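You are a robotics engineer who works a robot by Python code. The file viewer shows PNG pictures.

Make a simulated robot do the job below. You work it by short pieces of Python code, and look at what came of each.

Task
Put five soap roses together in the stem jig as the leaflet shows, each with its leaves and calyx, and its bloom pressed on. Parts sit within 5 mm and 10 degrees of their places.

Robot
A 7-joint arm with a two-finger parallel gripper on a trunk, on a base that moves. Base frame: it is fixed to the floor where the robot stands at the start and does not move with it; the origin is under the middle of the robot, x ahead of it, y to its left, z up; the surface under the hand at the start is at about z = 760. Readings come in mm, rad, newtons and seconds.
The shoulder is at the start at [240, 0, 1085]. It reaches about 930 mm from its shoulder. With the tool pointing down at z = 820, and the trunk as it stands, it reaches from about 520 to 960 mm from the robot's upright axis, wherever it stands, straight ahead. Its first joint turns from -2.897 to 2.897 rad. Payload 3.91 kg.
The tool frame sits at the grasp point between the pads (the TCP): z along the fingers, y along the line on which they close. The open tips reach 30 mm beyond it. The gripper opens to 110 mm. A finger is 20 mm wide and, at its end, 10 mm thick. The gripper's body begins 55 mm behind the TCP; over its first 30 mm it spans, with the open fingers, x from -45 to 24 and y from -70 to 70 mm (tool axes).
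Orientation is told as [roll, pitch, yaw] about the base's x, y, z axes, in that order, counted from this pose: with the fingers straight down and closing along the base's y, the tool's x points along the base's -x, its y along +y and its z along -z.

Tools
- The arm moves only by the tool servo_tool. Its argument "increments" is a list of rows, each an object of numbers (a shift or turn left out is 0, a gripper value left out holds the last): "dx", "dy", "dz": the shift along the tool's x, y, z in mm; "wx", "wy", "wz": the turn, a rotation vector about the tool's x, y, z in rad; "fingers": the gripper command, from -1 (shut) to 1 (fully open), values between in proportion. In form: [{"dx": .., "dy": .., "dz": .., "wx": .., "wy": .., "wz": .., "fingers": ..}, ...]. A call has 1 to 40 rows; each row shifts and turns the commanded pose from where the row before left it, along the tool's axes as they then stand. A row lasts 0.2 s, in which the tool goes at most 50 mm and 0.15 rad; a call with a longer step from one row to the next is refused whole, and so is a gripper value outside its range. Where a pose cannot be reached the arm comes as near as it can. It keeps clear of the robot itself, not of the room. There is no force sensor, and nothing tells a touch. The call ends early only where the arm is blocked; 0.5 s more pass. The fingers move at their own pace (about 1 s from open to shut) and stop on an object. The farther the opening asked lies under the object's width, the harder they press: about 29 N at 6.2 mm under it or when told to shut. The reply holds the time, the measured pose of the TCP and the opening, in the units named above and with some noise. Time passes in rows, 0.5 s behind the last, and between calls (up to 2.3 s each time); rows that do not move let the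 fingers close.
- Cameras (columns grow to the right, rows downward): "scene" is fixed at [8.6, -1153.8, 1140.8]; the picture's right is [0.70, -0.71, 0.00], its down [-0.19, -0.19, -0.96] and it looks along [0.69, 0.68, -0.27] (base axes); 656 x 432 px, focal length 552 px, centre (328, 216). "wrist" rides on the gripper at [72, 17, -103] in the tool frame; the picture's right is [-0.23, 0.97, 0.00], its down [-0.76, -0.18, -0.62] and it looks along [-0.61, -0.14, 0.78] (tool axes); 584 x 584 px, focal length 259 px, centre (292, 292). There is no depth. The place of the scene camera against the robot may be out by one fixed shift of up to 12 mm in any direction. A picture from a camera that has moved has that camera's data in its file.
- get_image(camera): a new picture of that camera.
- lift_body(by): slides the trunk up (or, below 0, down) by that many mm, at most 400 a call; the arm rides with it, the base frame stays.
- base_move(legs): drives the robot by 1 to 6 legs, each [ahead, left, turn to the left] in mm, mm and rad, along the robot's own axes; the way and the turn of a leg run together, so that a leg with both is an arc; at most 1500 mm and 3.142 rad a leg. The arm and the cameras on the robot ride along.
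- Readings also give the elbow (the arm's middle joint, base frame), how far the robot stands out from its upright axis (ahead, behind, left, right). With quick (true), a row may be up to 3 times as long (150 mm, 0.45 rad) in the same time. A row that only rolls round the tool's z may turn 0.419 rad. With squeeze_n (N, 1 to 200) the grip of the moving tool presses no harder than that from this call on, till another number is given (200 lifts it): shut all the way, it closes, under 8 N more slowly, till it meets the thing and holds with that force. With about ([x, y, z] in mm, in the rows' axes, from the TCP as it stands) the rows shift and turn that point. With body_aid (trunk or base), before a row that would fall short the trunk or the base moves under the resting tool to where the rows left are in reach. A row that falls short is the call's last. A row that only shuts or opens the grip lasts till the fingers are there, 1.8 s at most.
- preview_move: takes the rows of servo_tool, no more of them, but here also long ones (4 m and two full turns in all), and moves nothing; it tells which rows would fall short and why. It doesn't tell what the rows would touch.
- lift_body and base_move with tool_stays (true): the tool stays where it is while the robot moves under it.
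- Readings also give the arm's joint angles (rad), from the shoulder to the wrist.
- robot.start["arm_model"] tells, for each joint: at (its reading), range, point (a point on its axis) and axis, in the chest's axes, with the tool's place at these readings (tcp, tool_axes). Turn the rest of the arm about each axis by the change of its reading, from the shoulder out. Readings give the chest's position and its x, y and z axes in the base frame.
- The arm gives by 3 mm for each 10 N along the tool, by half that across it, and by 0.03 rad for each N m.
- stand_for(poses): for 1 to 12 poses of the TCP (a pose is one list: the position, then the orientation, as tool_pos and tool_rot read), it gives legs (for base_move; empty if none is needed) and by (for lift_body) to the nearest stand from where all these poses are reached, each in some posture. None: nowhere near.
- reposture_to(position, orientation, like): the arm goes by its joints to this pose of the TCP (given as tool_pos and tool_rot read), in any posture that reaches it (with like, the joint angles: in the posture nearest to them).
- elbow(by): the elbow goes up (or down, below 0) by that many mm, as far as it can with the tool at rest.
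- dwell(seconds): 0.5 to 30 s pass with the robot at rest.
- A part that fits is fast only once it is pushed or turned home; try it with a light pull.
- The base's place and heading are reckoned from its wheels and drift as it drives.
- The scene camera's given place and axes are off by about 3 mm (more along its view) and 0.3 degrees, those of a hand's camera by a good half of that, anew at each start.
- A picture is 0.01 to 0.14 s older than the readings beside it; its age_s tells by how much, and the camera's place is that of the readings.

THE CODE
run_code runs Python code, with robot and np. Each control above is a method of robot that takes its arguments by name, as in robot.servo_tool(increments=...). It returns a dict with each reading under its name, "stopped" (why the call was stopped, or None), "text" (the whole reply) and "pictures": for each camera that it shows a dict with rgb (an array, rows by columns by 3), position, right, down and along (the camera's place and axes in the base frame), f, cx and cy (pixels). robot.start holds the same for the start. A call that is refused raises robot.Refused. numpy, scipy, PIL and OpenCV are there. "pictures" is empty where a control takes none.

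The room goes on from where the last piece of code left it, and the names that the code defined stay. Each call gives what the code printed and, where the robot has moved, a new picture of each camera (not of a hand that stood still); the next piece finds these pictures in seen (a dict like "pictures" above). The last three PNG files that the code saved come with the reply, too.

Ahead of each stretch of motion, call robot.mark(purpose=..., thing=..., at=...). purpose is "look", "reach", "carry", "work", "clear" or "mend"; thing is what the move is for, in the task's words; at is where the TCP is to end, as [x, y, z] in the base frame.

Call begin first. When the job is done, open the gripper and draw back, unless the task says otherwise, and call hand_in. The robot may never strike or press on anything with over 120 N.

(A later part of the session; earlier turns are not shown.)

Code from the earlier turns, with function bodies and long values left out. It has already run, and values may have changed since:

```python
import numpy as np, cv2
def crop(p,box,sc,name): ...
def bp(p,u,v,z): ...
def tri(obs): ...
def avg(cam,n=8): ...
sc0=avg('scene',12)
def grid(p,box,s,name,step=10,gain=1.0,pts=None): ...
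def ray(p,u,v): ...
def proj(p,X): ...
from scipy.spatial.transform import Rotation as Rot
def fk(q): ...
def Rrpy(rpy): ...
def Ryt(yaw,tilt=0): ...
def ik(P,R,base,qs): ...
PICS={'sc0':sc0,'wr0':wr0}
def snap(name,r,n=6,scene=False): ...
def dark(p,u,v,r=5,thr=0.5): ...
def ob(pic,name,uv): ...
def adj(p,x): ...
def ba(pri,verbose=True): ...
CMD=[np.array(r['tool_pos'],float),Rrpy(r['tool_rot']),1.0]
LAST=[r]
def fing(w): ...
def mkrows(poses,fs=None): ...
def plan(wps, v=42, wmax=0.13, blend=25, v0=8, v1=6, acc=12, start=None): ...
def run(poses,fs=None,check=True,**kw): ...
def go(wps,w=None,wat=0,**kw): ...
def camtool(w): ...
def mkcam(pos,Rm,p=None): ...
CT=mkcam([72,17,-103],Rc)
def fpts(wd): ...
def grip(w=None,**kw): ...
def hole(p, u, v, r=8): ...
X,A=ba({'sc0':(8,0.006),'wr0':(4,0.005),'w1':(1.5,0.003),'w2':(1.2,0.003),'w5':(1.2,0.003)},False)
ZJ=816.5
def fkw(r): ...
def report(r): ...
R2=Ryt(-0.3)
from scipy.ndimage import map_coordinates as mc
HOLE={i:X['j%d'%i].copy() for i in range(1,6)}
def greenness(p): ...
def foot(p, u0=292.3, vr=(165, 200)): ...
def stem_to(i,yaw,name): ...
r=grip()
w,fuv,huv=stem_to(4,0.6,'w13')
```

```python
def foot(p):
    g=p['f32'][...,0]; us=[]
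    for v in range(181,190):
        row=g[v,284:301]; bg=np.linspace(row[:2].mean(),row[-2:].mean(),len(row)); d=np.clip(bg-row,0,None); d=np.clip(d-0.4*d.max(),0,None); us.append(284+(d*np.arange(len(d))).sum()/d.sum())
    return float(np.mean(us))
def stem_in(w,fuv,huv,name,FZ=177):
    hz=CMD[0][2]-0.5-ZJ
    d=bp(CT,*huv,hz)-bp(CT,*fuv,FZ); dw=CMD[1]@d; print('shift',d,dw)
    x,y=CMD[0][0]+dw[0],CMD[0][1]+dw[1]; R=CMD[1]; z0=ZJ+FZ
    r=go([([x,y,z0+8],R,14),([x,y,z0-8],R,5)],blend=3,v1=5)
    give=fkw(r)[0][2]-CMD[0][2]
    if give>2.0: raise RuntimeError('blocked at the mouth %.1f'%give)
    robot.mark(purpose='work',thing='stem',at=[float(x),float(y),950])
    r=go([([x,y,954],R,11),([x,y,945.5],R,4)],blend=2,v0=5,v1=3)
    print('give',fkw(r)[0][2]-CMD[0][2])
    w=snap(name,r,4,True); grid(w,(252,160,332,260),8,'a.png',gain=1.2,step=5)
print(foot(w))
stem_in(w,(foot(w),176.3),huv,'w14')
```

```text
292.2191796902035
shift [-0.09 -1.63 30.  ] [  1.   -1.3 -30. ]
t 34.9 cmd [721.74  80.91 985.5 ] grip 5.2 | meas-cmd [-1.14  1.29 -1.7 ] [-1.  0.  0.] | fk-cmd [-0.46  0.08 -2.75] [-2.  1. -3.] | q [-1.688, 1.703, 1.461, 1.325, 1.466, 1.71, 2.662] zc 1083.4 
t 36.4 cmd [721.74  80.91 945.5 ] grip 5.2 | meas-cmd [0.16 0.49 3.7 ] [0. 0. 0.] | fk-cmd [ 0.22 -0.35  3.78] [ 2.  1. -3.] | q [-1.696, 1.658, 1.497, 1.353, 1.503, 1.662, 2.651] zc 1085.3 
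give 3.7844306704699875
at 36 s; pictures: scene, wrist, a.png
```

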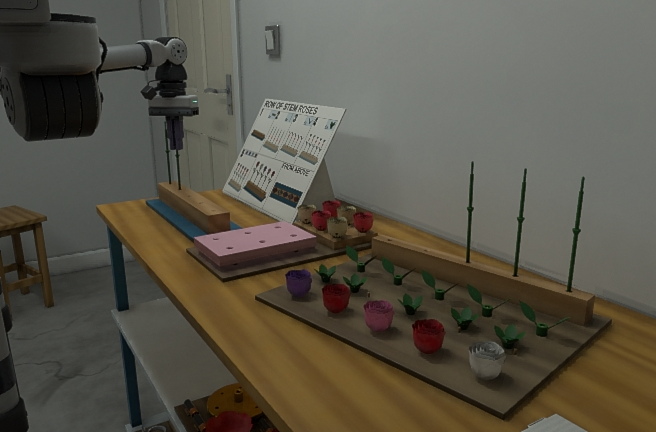

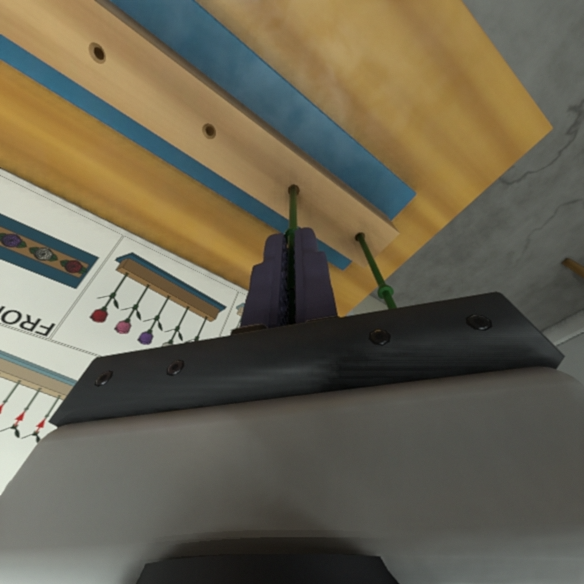

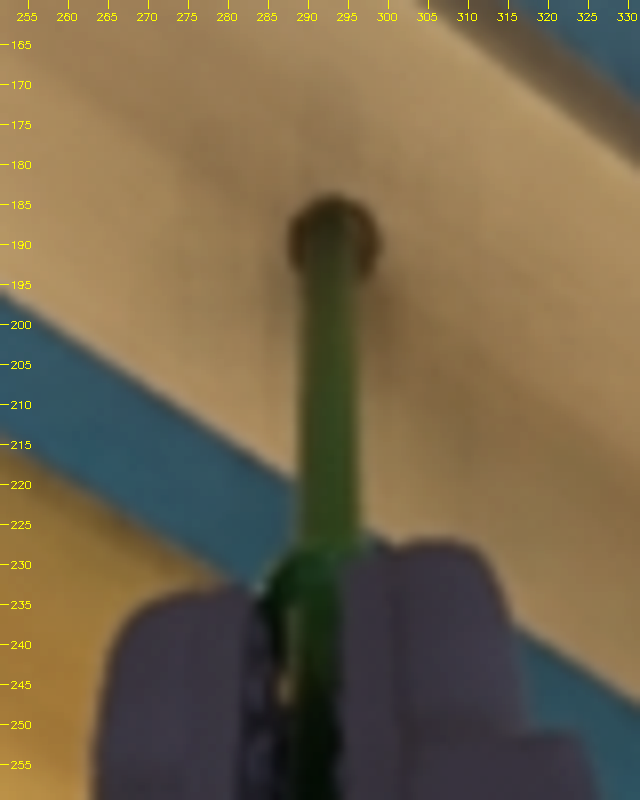

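```python
def next_stem(T,R2,name):
    P0=CMD[0].copy(); R0_=CMD[1]; T=np.array(T,float)
    robot.mark(purpose='clear',thing='stem',at=[float(P0[0]),float(P0[1]),1030])
    r=grip(28); snap(name+'a',r,4,True)
    robot.mark(purpose='reach',thing='stem',at=T.tolist())
    r=go([([P0[0],P0[1],1018],R0_,25),([P0[0]+3,P0[1]-28,1040],R0_),([T[0]-2,T[1]+23,1040],R2),([T[0],T[1],1018],R2,25),(T,R2,22)],blend=14)
    w=snap(name,r,4,True)
    grid(PICS[name+'a'],(232,160,352,335),4,'a.png',gain=1.2)
    grid(w,(232,160,352,335),4,'b.png',gain=1.2)
    return w
w=next_stem([793.8,-706.8,946],Ryt(-0.4),'w15')
```

```text
t 37.2 cmd [721.74  80.91 945.5 ] grip 27.8 | meas-cmd [ 0.36  0.69 -1.4 ] [0. 0. 0.] | fk-cmd [ 0.24 -1.19 -1.5 ] [-1. -1. -4.] | q [-1.698, 1.651, 1.501, 1.358, 1.506, 1.655, 2.649] zc 1084.9 
t 43.2 cmd [ 793.8 -706.8  946. ] grip 27.8 | meas-cmd [ 0.6 -0.4  0.4] [2. 1. 1.] | fk-cmd [-0.26 -0.83  0.15] [ 3.  1. -1.] | q [-0.246, 1.735, 1.613, 1.285, 1.401, 1.58, 2.276] zc 1085.6
at 43 s; pictures: scene, wrist, a.png, b.png
```

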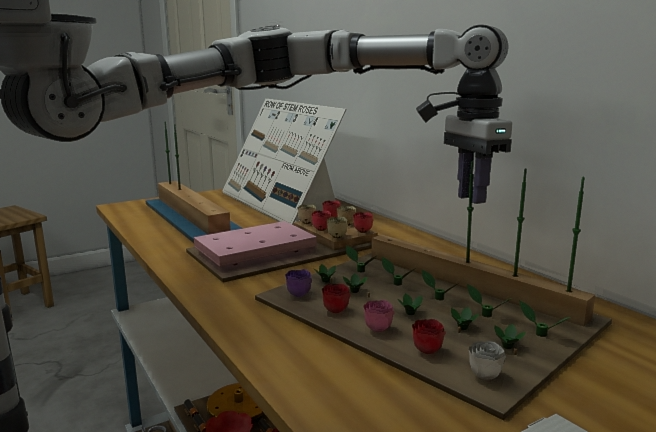

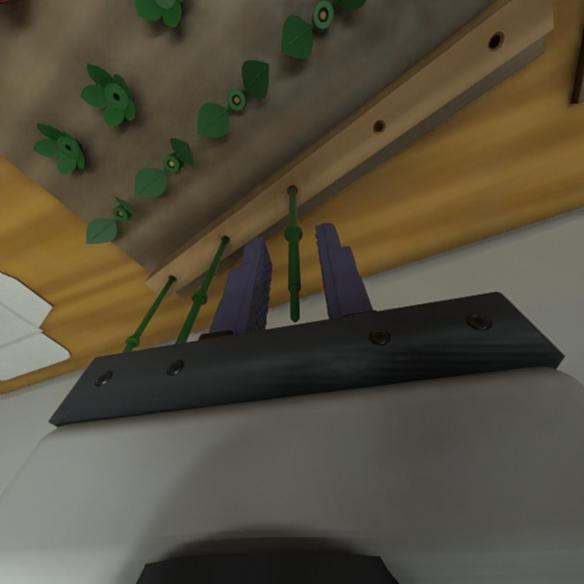

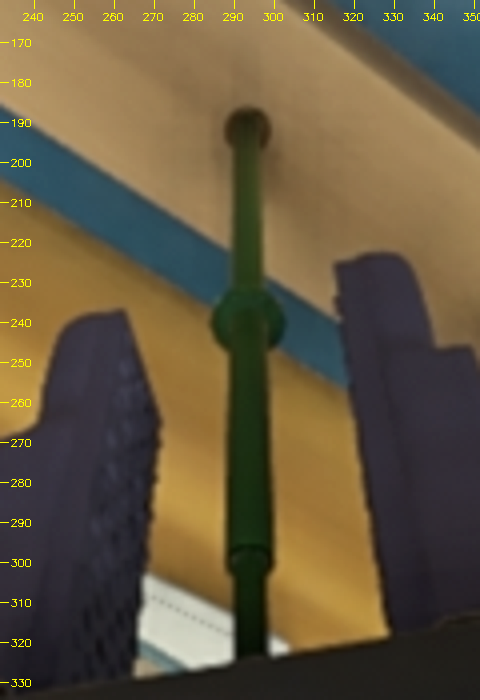

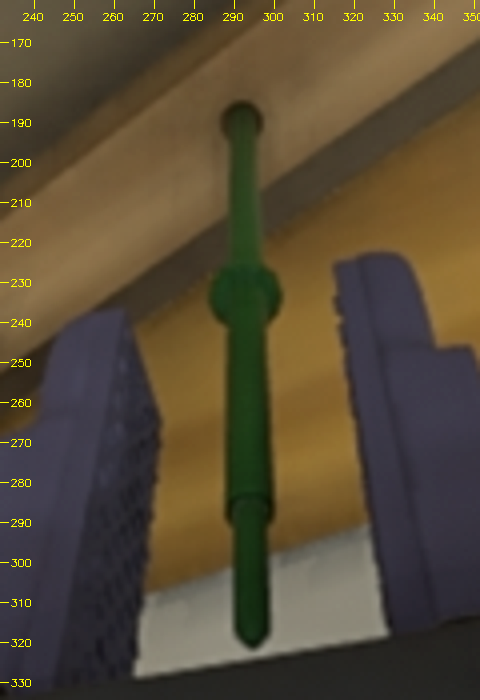

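```python
for nm,pts in {'w3':[(292.5,189),(292.4,237),(292.2,293.5)],'w12':[(291,188.7),(290.8,237),(290.5,293.5)],'w15':[(292,189.8),(292.8,233.5),(294,287.3)]}.items():
    print(nm,[bp(CT,*uv,z) for uv,z in zip(pts,(137.5,44,-11.5))])
r=grip()
w=snap('w16',r,4)
grid(w,(232,160,352,335),4,'b.png',gain=1.5)
```

```text
w3 [array([  0.19,   0.93, 137.5 ]), array([-0.17,  0.62, 44.  ]), array([ -0.34,   0.41, -11.5 ])]
w12 [array([  0.75,  -0.33, 137.5 ]), array([ 0.06, -0.35, 44.  ]), array([ -0.17,  -0.35, -11.5 ])]
w15 [array([ -0.4 ,   0.33, 137.5 ]), array([ 2.08,  1.39, 44.  ]), array([  2.95,   1.99, -11.5 ])]
t 44.2 cmd [ 793.8 -706.8  946. ] grip 4.8 | meas-cmd [ 0.5 -0.4  0.1] [2. 1. 1.] | fk-cmd [-0.26 -0.83  0.05] [ 3.  1. -1.] | q [-0.246, 1.735, 1.613, 1.285, 1.401, 1.58, 2.276] zc 1085.5
at 44 s; pictures: scene, wrist, b.png
```

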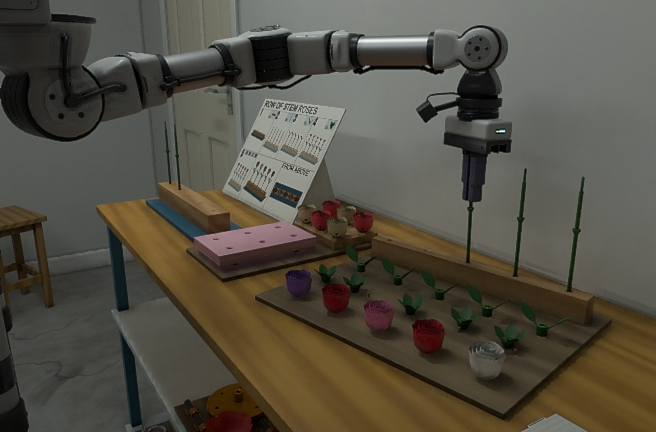

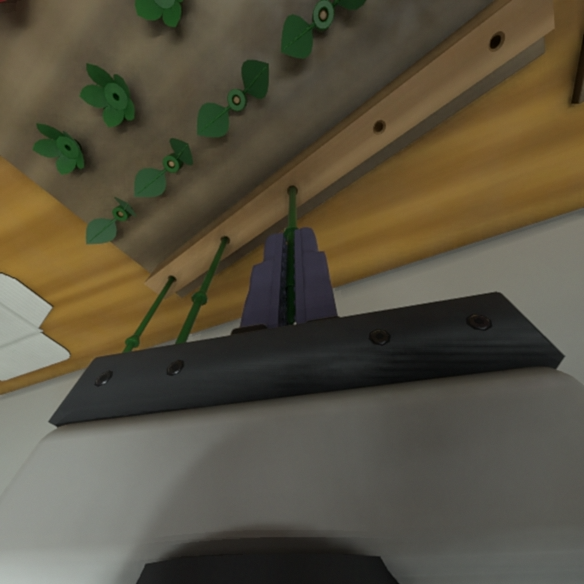

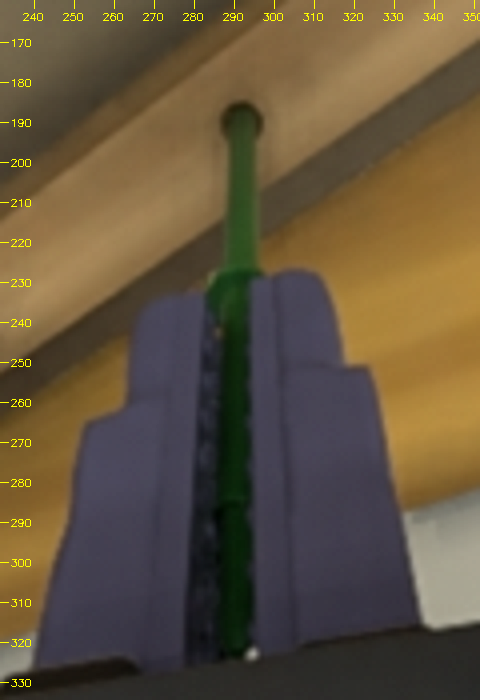

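```python
def camw(P,R,ct=None):
    ct=ct or CT
    return dict(position=P+R@ct['position'],right=R@ct['right'],down=R@ct['down'],along=R@ct['along'],f=259.0,cx=292.0,cy=292.0)
def stem_to(i,Rj,name,ft=(0,0,177),lift=66):
    P0=CMD[0].copy(); R0_=CMD[1]; H=HOLE[i]
    T=np.array([H[0]+1.5,H[1]-1.3,ZJ+31])-Rj@np.array(ft,float)
    robot.mark(purpose='carry',thing='stem',at=[float(T[0]),float(T[1]),float(T[2]-74)])
    r=go([(P0+[0,0,lift],R0_,22),(P0+[-4,18,lift+30],R0_),(T+[-3,-22,20],Rj),(T,Rj)],blend=15)
    w=snap(name,r,6,True)
    fu=foot(w); e=hole(w,*proj(w,H),5.5)
    print('foot',fu,'hole',e)
    grid(w,(262,150,322,210),12,'a.png',gain=1.2,step=5,pts=[e[0]])
    return w,fu,e[0]
def stem_in(fuv,huv,name,FZ=177):
    P,R=CMD[0].copy(),CMD[1]
    ft=P+R@bp(CT,*fuv,FZ); h=bp(camw(P,R),*huv,ZJ+0.5); dw=h-ft; print('shift',dw)
    x,y=P[0]+dw[0],P[1]+dw[1]; z0=P[2]+dw[2]-0.5
    r=go([([x,y,z0+8],R,14),([x,y,z0-8],R,5)],blend=3,v1=5)
    give=fkw(r)[0][2]-CMD[0][2]
    if give>2.0: raise RuntimeError('blocked at the mouth %.1f'%give)
    robot.mark(purpose='work',thing='stem',at=[float(x),float(y),float(z0-44)])
    r=go([([x,y,z0-40],R,11),([x,y,z0-48],R,4)],blend=2,v0=5,v1=3)
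    print('give',fkw(r)[0][2]-CMD[0][2])
    w=snap(name,r,4,True); grid(w,(252,160,332,260),8,'c.png',gain=1.2,step=5)
w,fu,huv=stem_to(3,Ryt(0.5)@Rot.from_euler('y',0.024).as_matrix(),'w17',ft=(-1.3,0,177))
```

```text
t 49.3 cmd [ 705.38    5.11 1024.48] grip 4.8 | meas-cmd [ 1.22  0.49 -2.18] [2. 5. 3.] | fk-cmd [ 0.74 -0.52 -2.97] [ 1.  5. -1.] | q [-1.737, 1.796, 1.433, 1.557, 1.333, 1.733, 2.559] zc 1084.2 
foot 292.41719846122464 hole ((292.5154724121094, 170.8167266845703), (9.020573616027832, 10.795167922973633), 87.86992645263672)
at 49 s; pictures: scene, wrist, a.png
```

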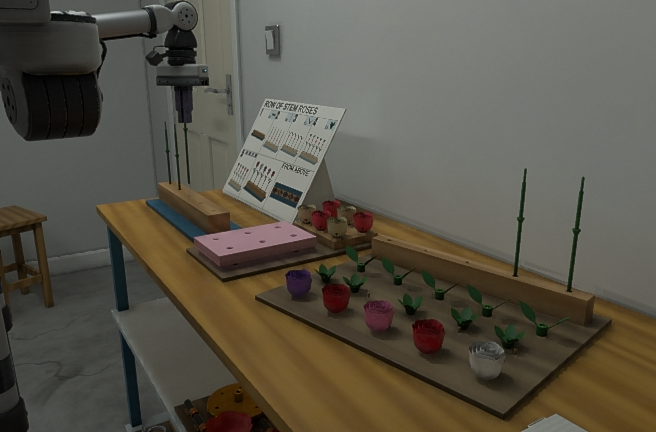

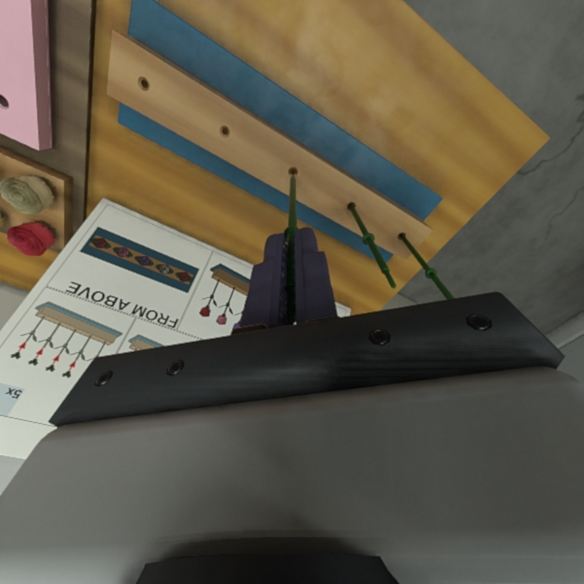

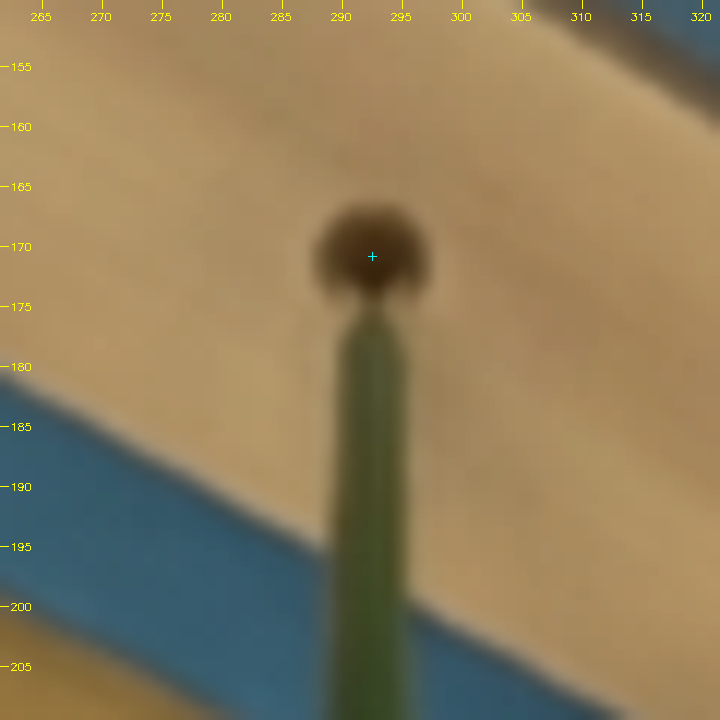

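```python
stem_in((fu,178.2),(292.5,171.2),'w18')
```

```text
shift [  0.02  -0.02 -30.5 ]
t 50.9 cmd [705.4    5.09 985.48] grip 4.8 | meas-cmd [ 0.4   0.41 -0.48] [-4. -1.  0.] | fk-cmd [ 0.01  0.17 -2.27] [-4. -1.  1.] | q [-1.751, 1.744, 1.475, 1.595, 1.377, 1.679, 2.548] zc 1084.2 
t 52.4 cmd [705.4    5.09 945.48] grip 4.8 | meas-cmd [-0.2   1.11  1.52] [-3. -1.  2.] | fk-cmd [ 0.49 -0.77  1.08] [-4. -0. -1.] | q [-1.754, 1.698, 1.522, 1.62, 1.424, 1.632, 2.539] zc 1084.4 
give 1.0812825535107322
at 52 s; pictures: scene, wrist, c.png
```

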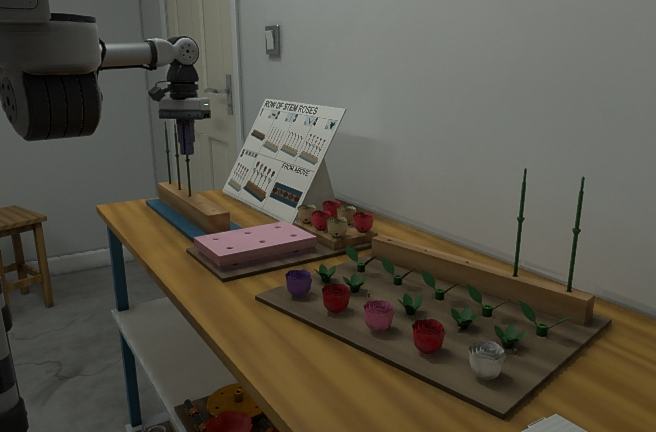

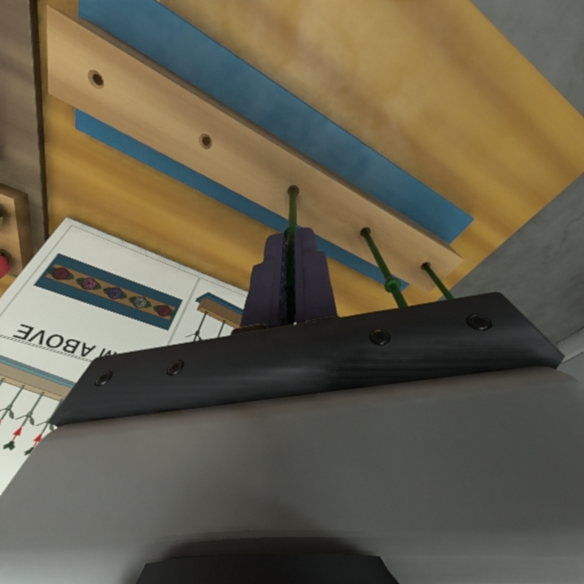

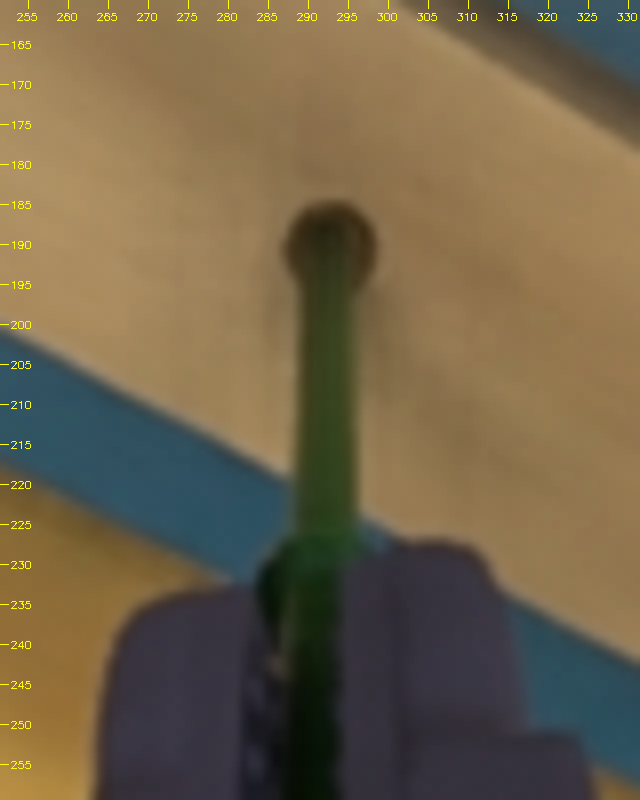

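```python
w=next_stem([793.5,-791,946],Ryt(-0.5),'w19')
```

```text
t 53.3 cmd [705.4    5.09 945.48] grip 28.0 | meas-cmd [ 0.6   0.71 -1.58] [-3. -1.  2.] | fk-cmd [ 0.27 -0.31 -1.66] [-2. -2.  0.] | q [-1.756, 1.695, 1.525, 1.623, 1.429, 1.627, 2.538] zc 1084.1 
t 59.2 cmd [ 793.5 -791.   946. ] grip 28.0 | meas-cmd [ 0.4 -0.1  0.7] [-1. -0. -0.] | fk-cmd [-0.31 -0.84 -0.24] [ 1.  0. -1.] | q [0.021, 1.731, 1.665, 0.962, 1.386, 1.587, 2.435] zc 1084.7
at 59 s; pictures: scene, wrist, a.png, b.png
```

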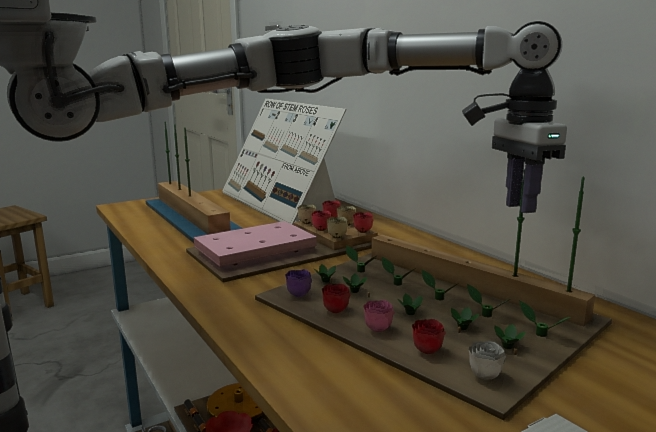

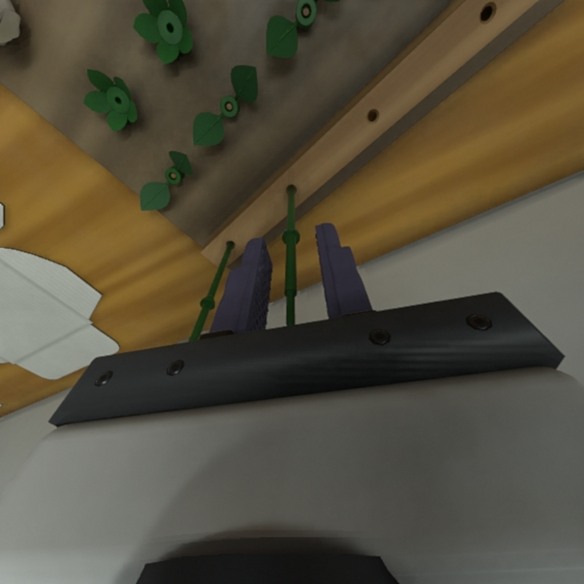

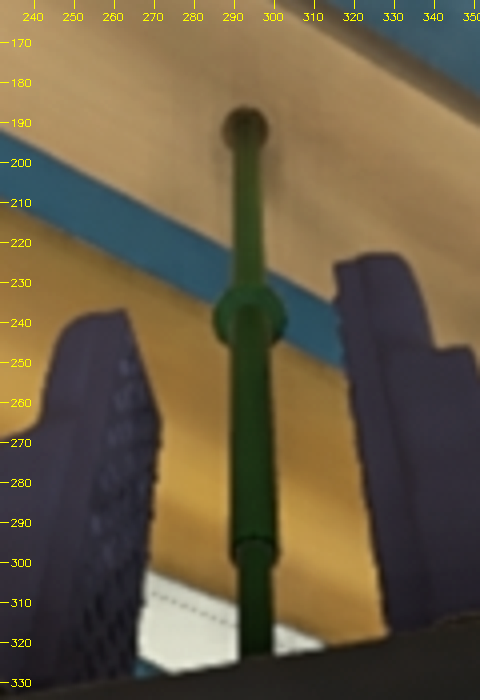

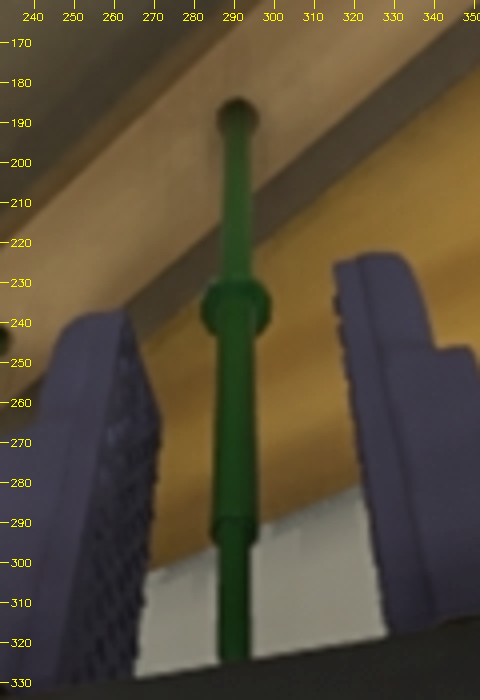

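```python
r=grip()
w,fu,huv=stem_to(2,Ryt(0.4),'w20')
```

```text
t 60.2 cmd [ 793.5 -791.   946. ] grip 4.9 | meas-cmd [ 0.4 -0.1  0.8] [-1. -0. -0.] | fk-cmd [ 0.4  -0.36 -0.31] [-1. -0.  2.] | q [0.019, 1.731, 1.665, 0.963, 1.386, 1.585, 2.433] zc 1084.7 
t 65.3 cmd [ 684.4  -74.  1024.5] grip 4.9 | meas-cmd [ 0.6  1.2 -0.8] [-1. -1. -1.] | fk-cmd [ 0.45 -1.15 -0.32] [ 0. -3. -4.] | q [-1.785, 1.775, 1.356, 1.836, 1.316, 1.717, 2.423] zc 1086.6 
foot 292.38212724643876 hole ((292.7159729003906, 168.83876037597656), (9.459723472595215, 10.349504470825195), 104.1148681640625)
at 65 s; pictures: scene, wrist, a.png
```

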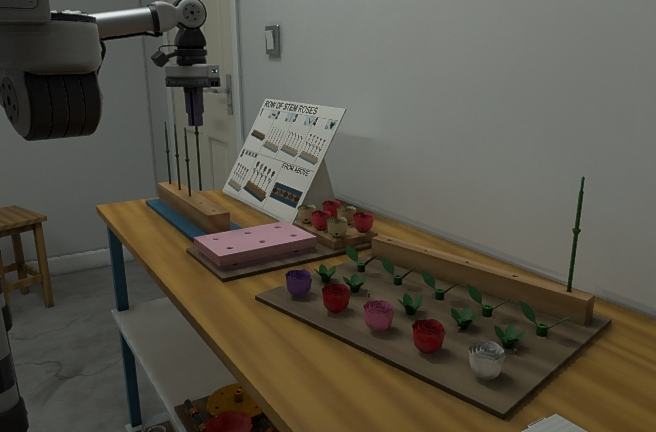

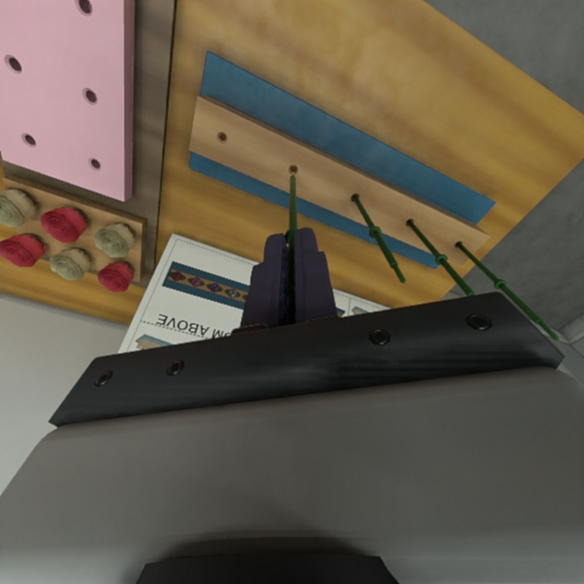

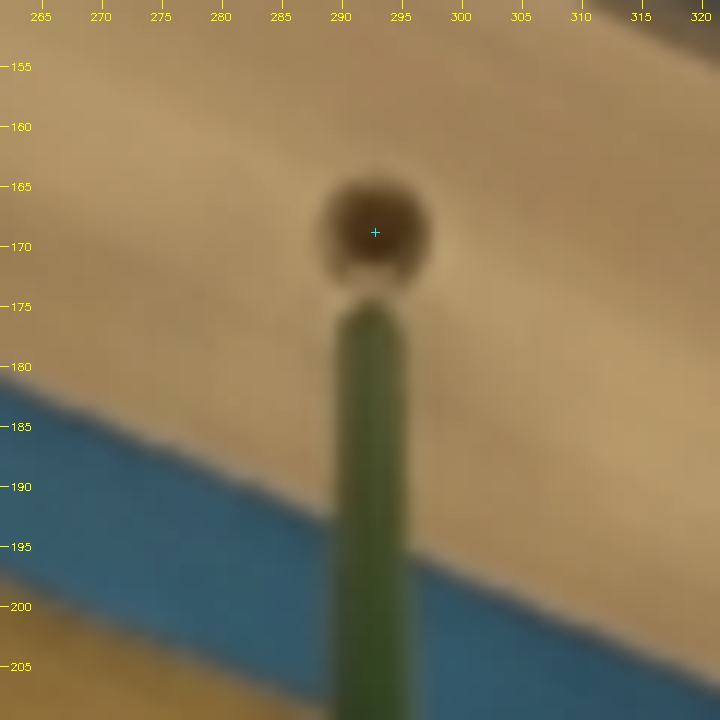

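```python
stem_in((fu,176.8),(292.7,169.0),'w21')
```

```text
shift [ -0.26   0.35 -30.5 ]
t 66.7 cmd [684.14 -73.64 985.5 ] grip 4.9 | meas-cmd [1.36 0.74 0.1 ] [ 1.  4. -4.] | fk-cmd [ 0.29 -0.1   1.12] [-1.  2. -2.] | q [-1.791, 1.728, 1.415, 1.866, 1.372, 1.674, 2.416] zc 1086.6 
t 68.1 cmd [684.14 -73.64 945.5 ] grip 4.9 | meas-cmd [-0.24 -0.16  4.6 ] [ 0. -1.  0.] | fk-cmd [ 0.41 -0.58  3.15] [ 0. -1. -1.] | q [-1.796, 1.682, 1.475, 1.894, 1.435, 1.625, 2.405] zc 1085.8 
give 3.1500888436659125
at 68 s; pictures: scene, wrist, c.png
```

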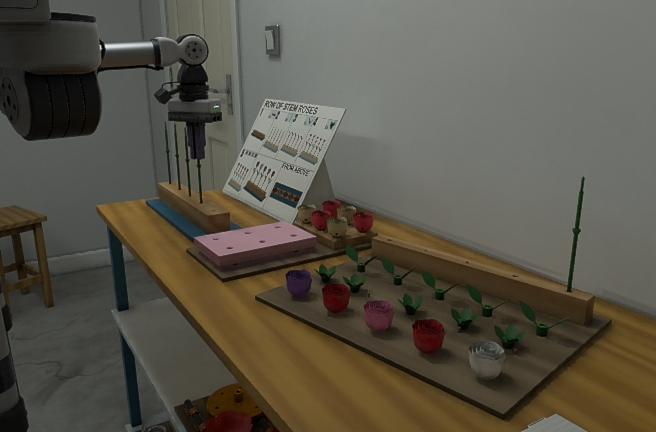

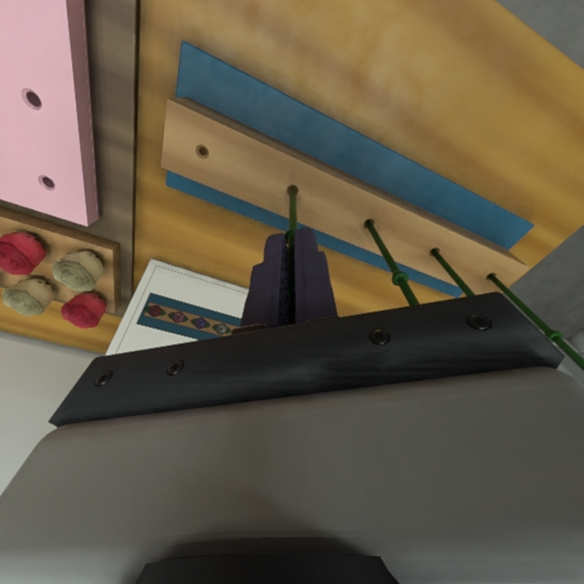

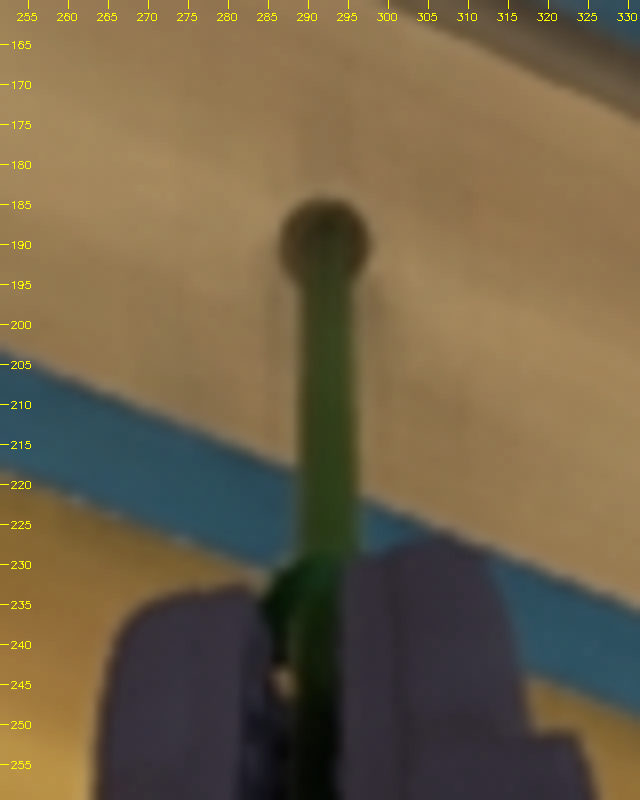

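```python
TL=0.3
for P_,R_ in (([792.3,-875,1040],Ryt(-0.75,TL)),([667,-151,946],Ryt(0.25,TL)),([667,-151,1045],Ryt(0.25,TL))):
    print(ik(P_,R_,[63.3,-290.6,-0.2305],np.array(LAST[0]['joint angles'])))
w=next_stem([792.3,-875,946],Ryt(-0.75,TL),'w22')
cw=camw(*CMD[:2]); grid(w,(232,110,352,335),5,'b.png',gain=1.2,pts=proj(cw,[[792.3,-875,z] for z in (808.6,902,957.5,979.5)]))
```

```text
(array([0.14, 1.8 , 1.53, 0.88, 1.57, 1.49, 2.63]), np.float64(0.0061853401612258), array([ 610.3 , -506.24, 1167.58]))
(array([-1.9 ,  1.62,  1.42,  2.28,  1.67,  1.46,  2.26]), np.float64(0.0009494359069053418), array([ 297.4 ,   15.63, 1107.27]))
(array([-1.88,  1.74,  1.2 ,  2.19,  1.44,  1.57,  2.3 ]), np.float64(0.0005607582103825388), array([ 302.52,    8.76, 1158.37]))
t 68.9 cmd [684.14 -73.64 945.5 ] grip 28.1 | meas-cmd [1.26 0.64 0.  ] [ 0. -1.  0.] | fk-cmd [ 0.88 -0.44 -0.54] [-2. -2. -2.] | q [-1.796, 1.677, 1.48, 1.894, 1.44, 1.62, 2.407] zc 1085.4 
t 75.1 cmd [ 792.3 -875.   946. ] grip 28.1 | meas-cmd [0.9 1.2 0.4] [ 0. -6. -3.] | fk-cmd [ 0.33 -0.14  0.29] [ 0. -6. -2.] | q [0.099, 1.714, 1.658, 0.993, 1.573, 1.323, 2.557] zc 1085.6
at 75 s; pictures: scene, wrist, a.png, b.png
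```

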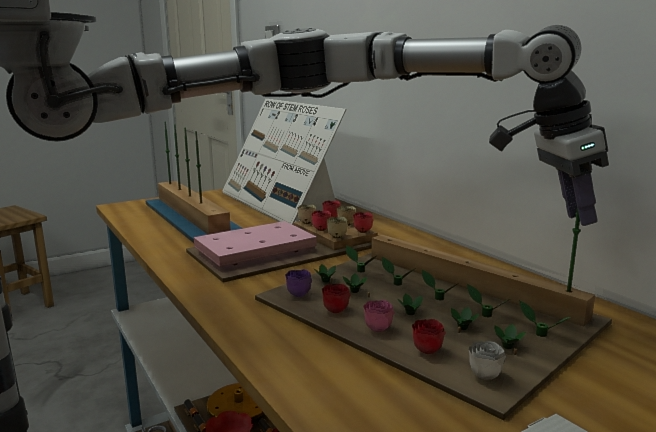

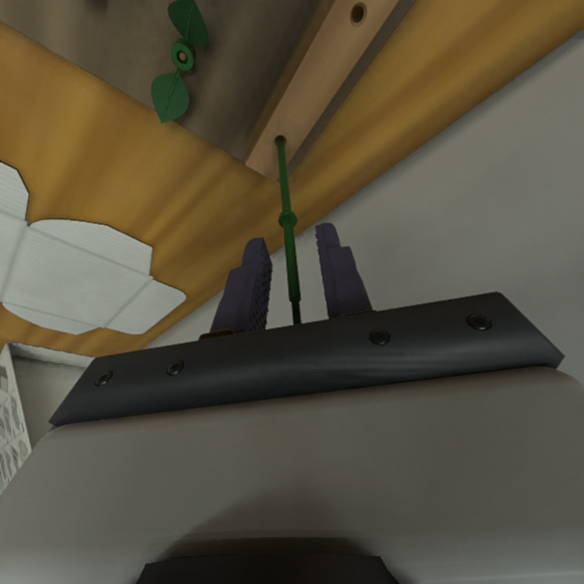

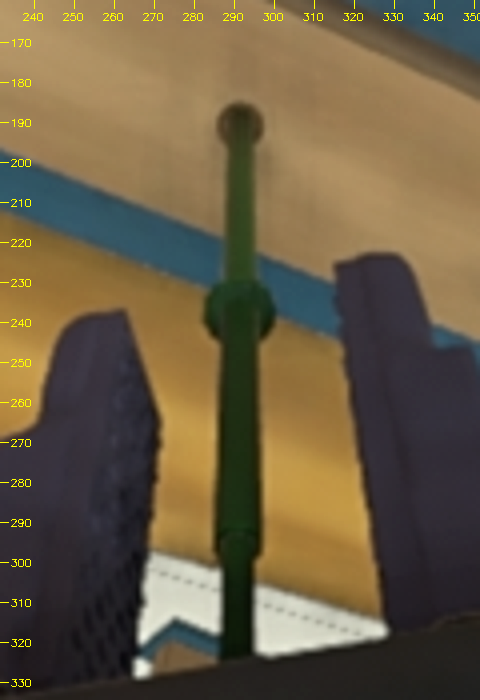

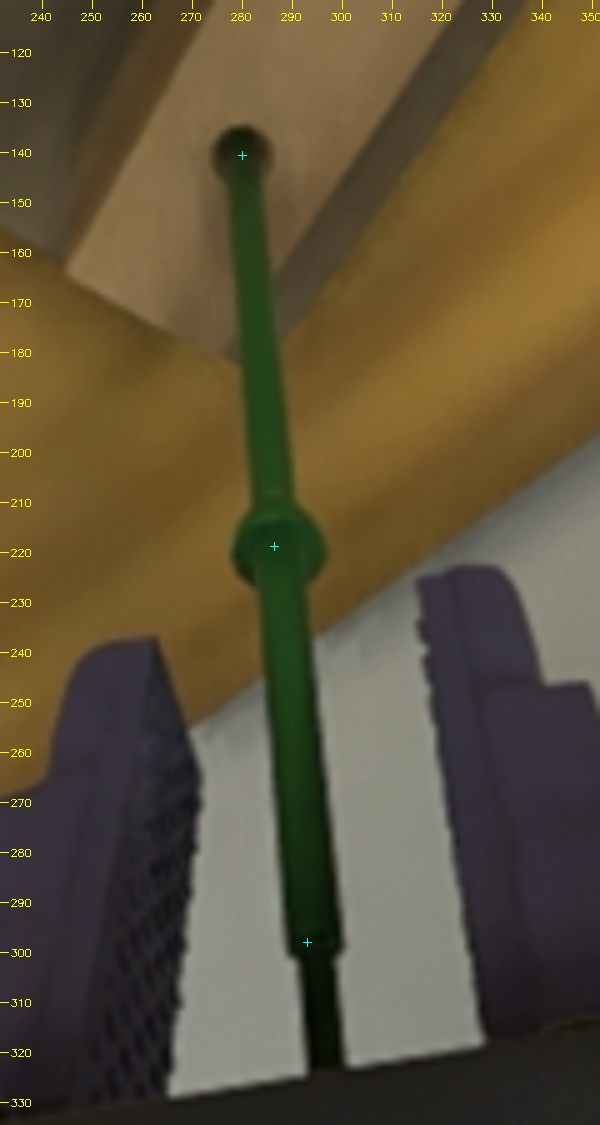

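```python
r=grip()
ft5=np.array([177*np.sin(TL),0,177*np.cos(TL)])
P0=CMD[0].copy(); R0_=CMD[1]; H=HOLE[1]; Rj=Ryt(0.25,TL)
T=np.array([H[0]+1.2,H[1]-0.8,ZJ+31])-Rj@ft5
robot.mark(purpose='carry',thing='stem',at=[float(T[0]),float(T[1]),950])
r=go([(P0+[0,0,62],R0_,22),(P0+[-8,18,92],R0_),(T+[0,-22,20],Rj),(T,Rj)],blend=15)
w=snap('w23',r,6,True)
cw=camw(*CMD[:2]); print(proj(cw,H),proj(CT,ft5))
grid(w,(248,90,308,150),12,'a.png',gain=1.2,step=5,pts=[proj(cw,H),proj(CT,ft5)])
```

```text
t 76.1 cmd [ 792.3 -875.   946. ] grip 5.0 | meas-cmd [1.4 0.1 1.8] [-1. -4. -3.] | fk-cmd [-0.29 -0.01  0.08] [ 0. -4. -3.] | q [0.098, 1.714, 1.658, 0.995, 1.571, 1.323, 2.557] zc 1085.6 
t 81.1 cmd [ 666.96 -151.21 1024.5 ] grip 5.0 | meas-cmd [ 1.34  2.31 -1.8 ] [ 2. -5. -1.] | fk-cmd [ 0.89 -0.22 -0.63] [ 2. -4. -0.] | q [-1.873, 1.684, 1.232, 2.222, 1.504, 1.569, 2.286] zc 1087.0 
[277.74 102.35] [278.1  118.33]
at 81 s; pictures: scene, wrist, a.png
```

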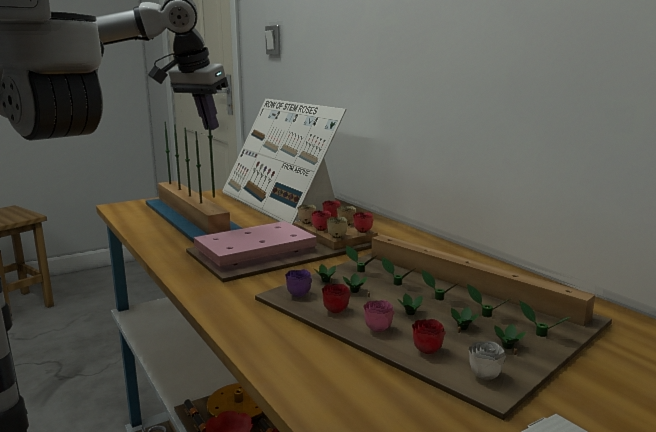

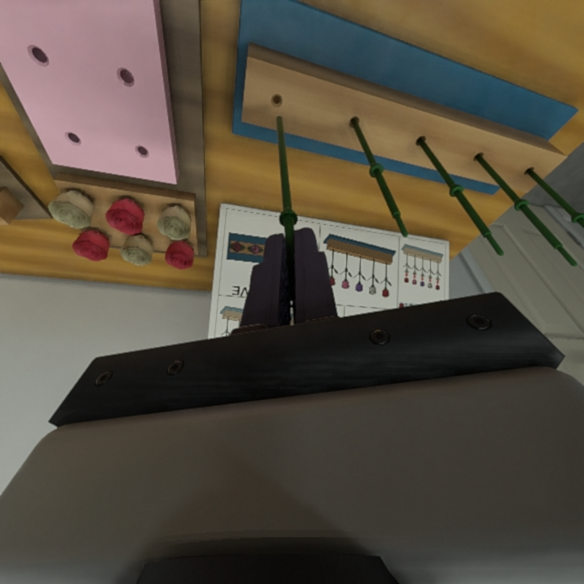

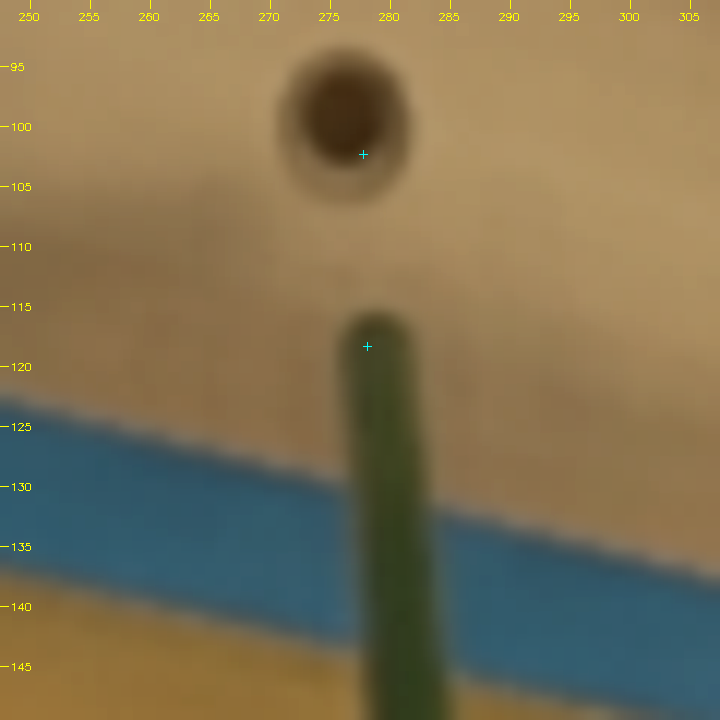

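```python
e=hole(w,276.2,100,7); print(e)
stem_in((278.8,118.6),e[0],'w24',FZ=ft5[2])
grid(PICS['w24'],(240,110,320,250),7,'c.png',gain=1.2,step=5)
```

```text
((276.3963623046875, 99.92188262939453), (11.63748836517334, 13.307873725891113), 169.6309051513672)
shift [ -3.47  -1.05 -30.6 ]
t 82.6 cmd [ 663.5  -152.26  985.4 ] grip 5.0 | meas-cmd [ 1.8   0.36 -0.2 ] [ 2. -5. -1.] | fk-cmd [ 0.92 -0.32  0.5 ] [ 4. -7. -1.] | q [-1.892, 1.639, 1.316, 2.272, 1.59, 1.524, 2.269] zc 1087.0 
t 84.1 cmd [ 663.5  -152.26  945.4 ] grip 5.0 | meas-cmd [0.9  0.76 4.4 ] [ 0. -5. -0.] | fk-cmd [1.16 0.14 4.36] [ 2. -3.  2.] | q [-1.899, 1.599, 1.407, 2.293, 1.676, 1.482, 2.258] zc 1087.6 
give 4.362801664918152
at 84 s; pictures: scene, wrist, c.png
```

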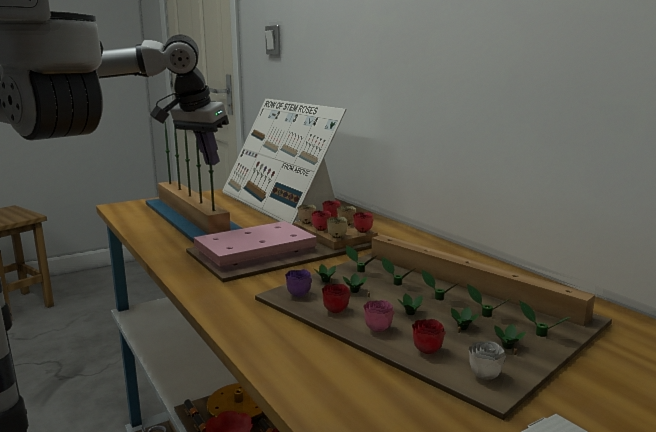

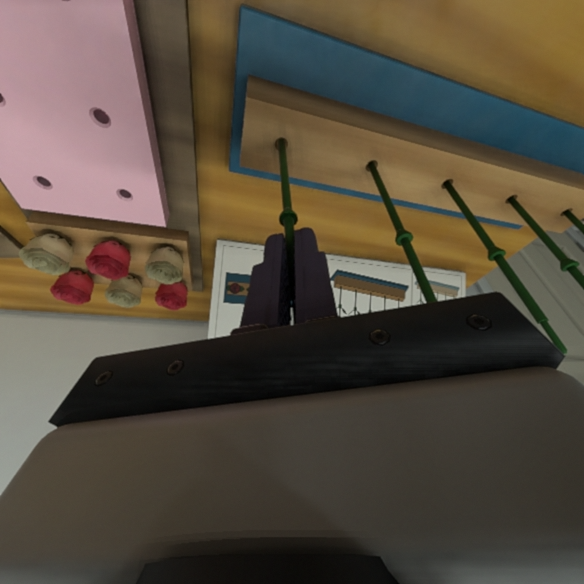

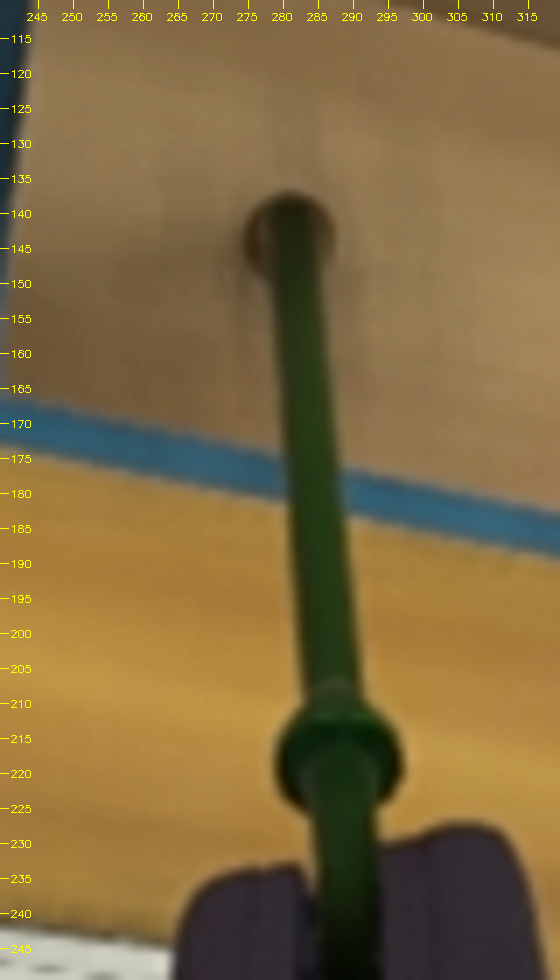

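```python
grid(PICS['w3'],(190,40,370,210),7,'a.png',gain=1.4)
grid(PICS['w12'],(20,110,200,280),7,'b.png',gain=1.5)
grid(sc0,(490,290,630,425),9,'c.png',gain=1.6)
```

```text
at 84 s; pictures: a.png, b.png, c.png
```

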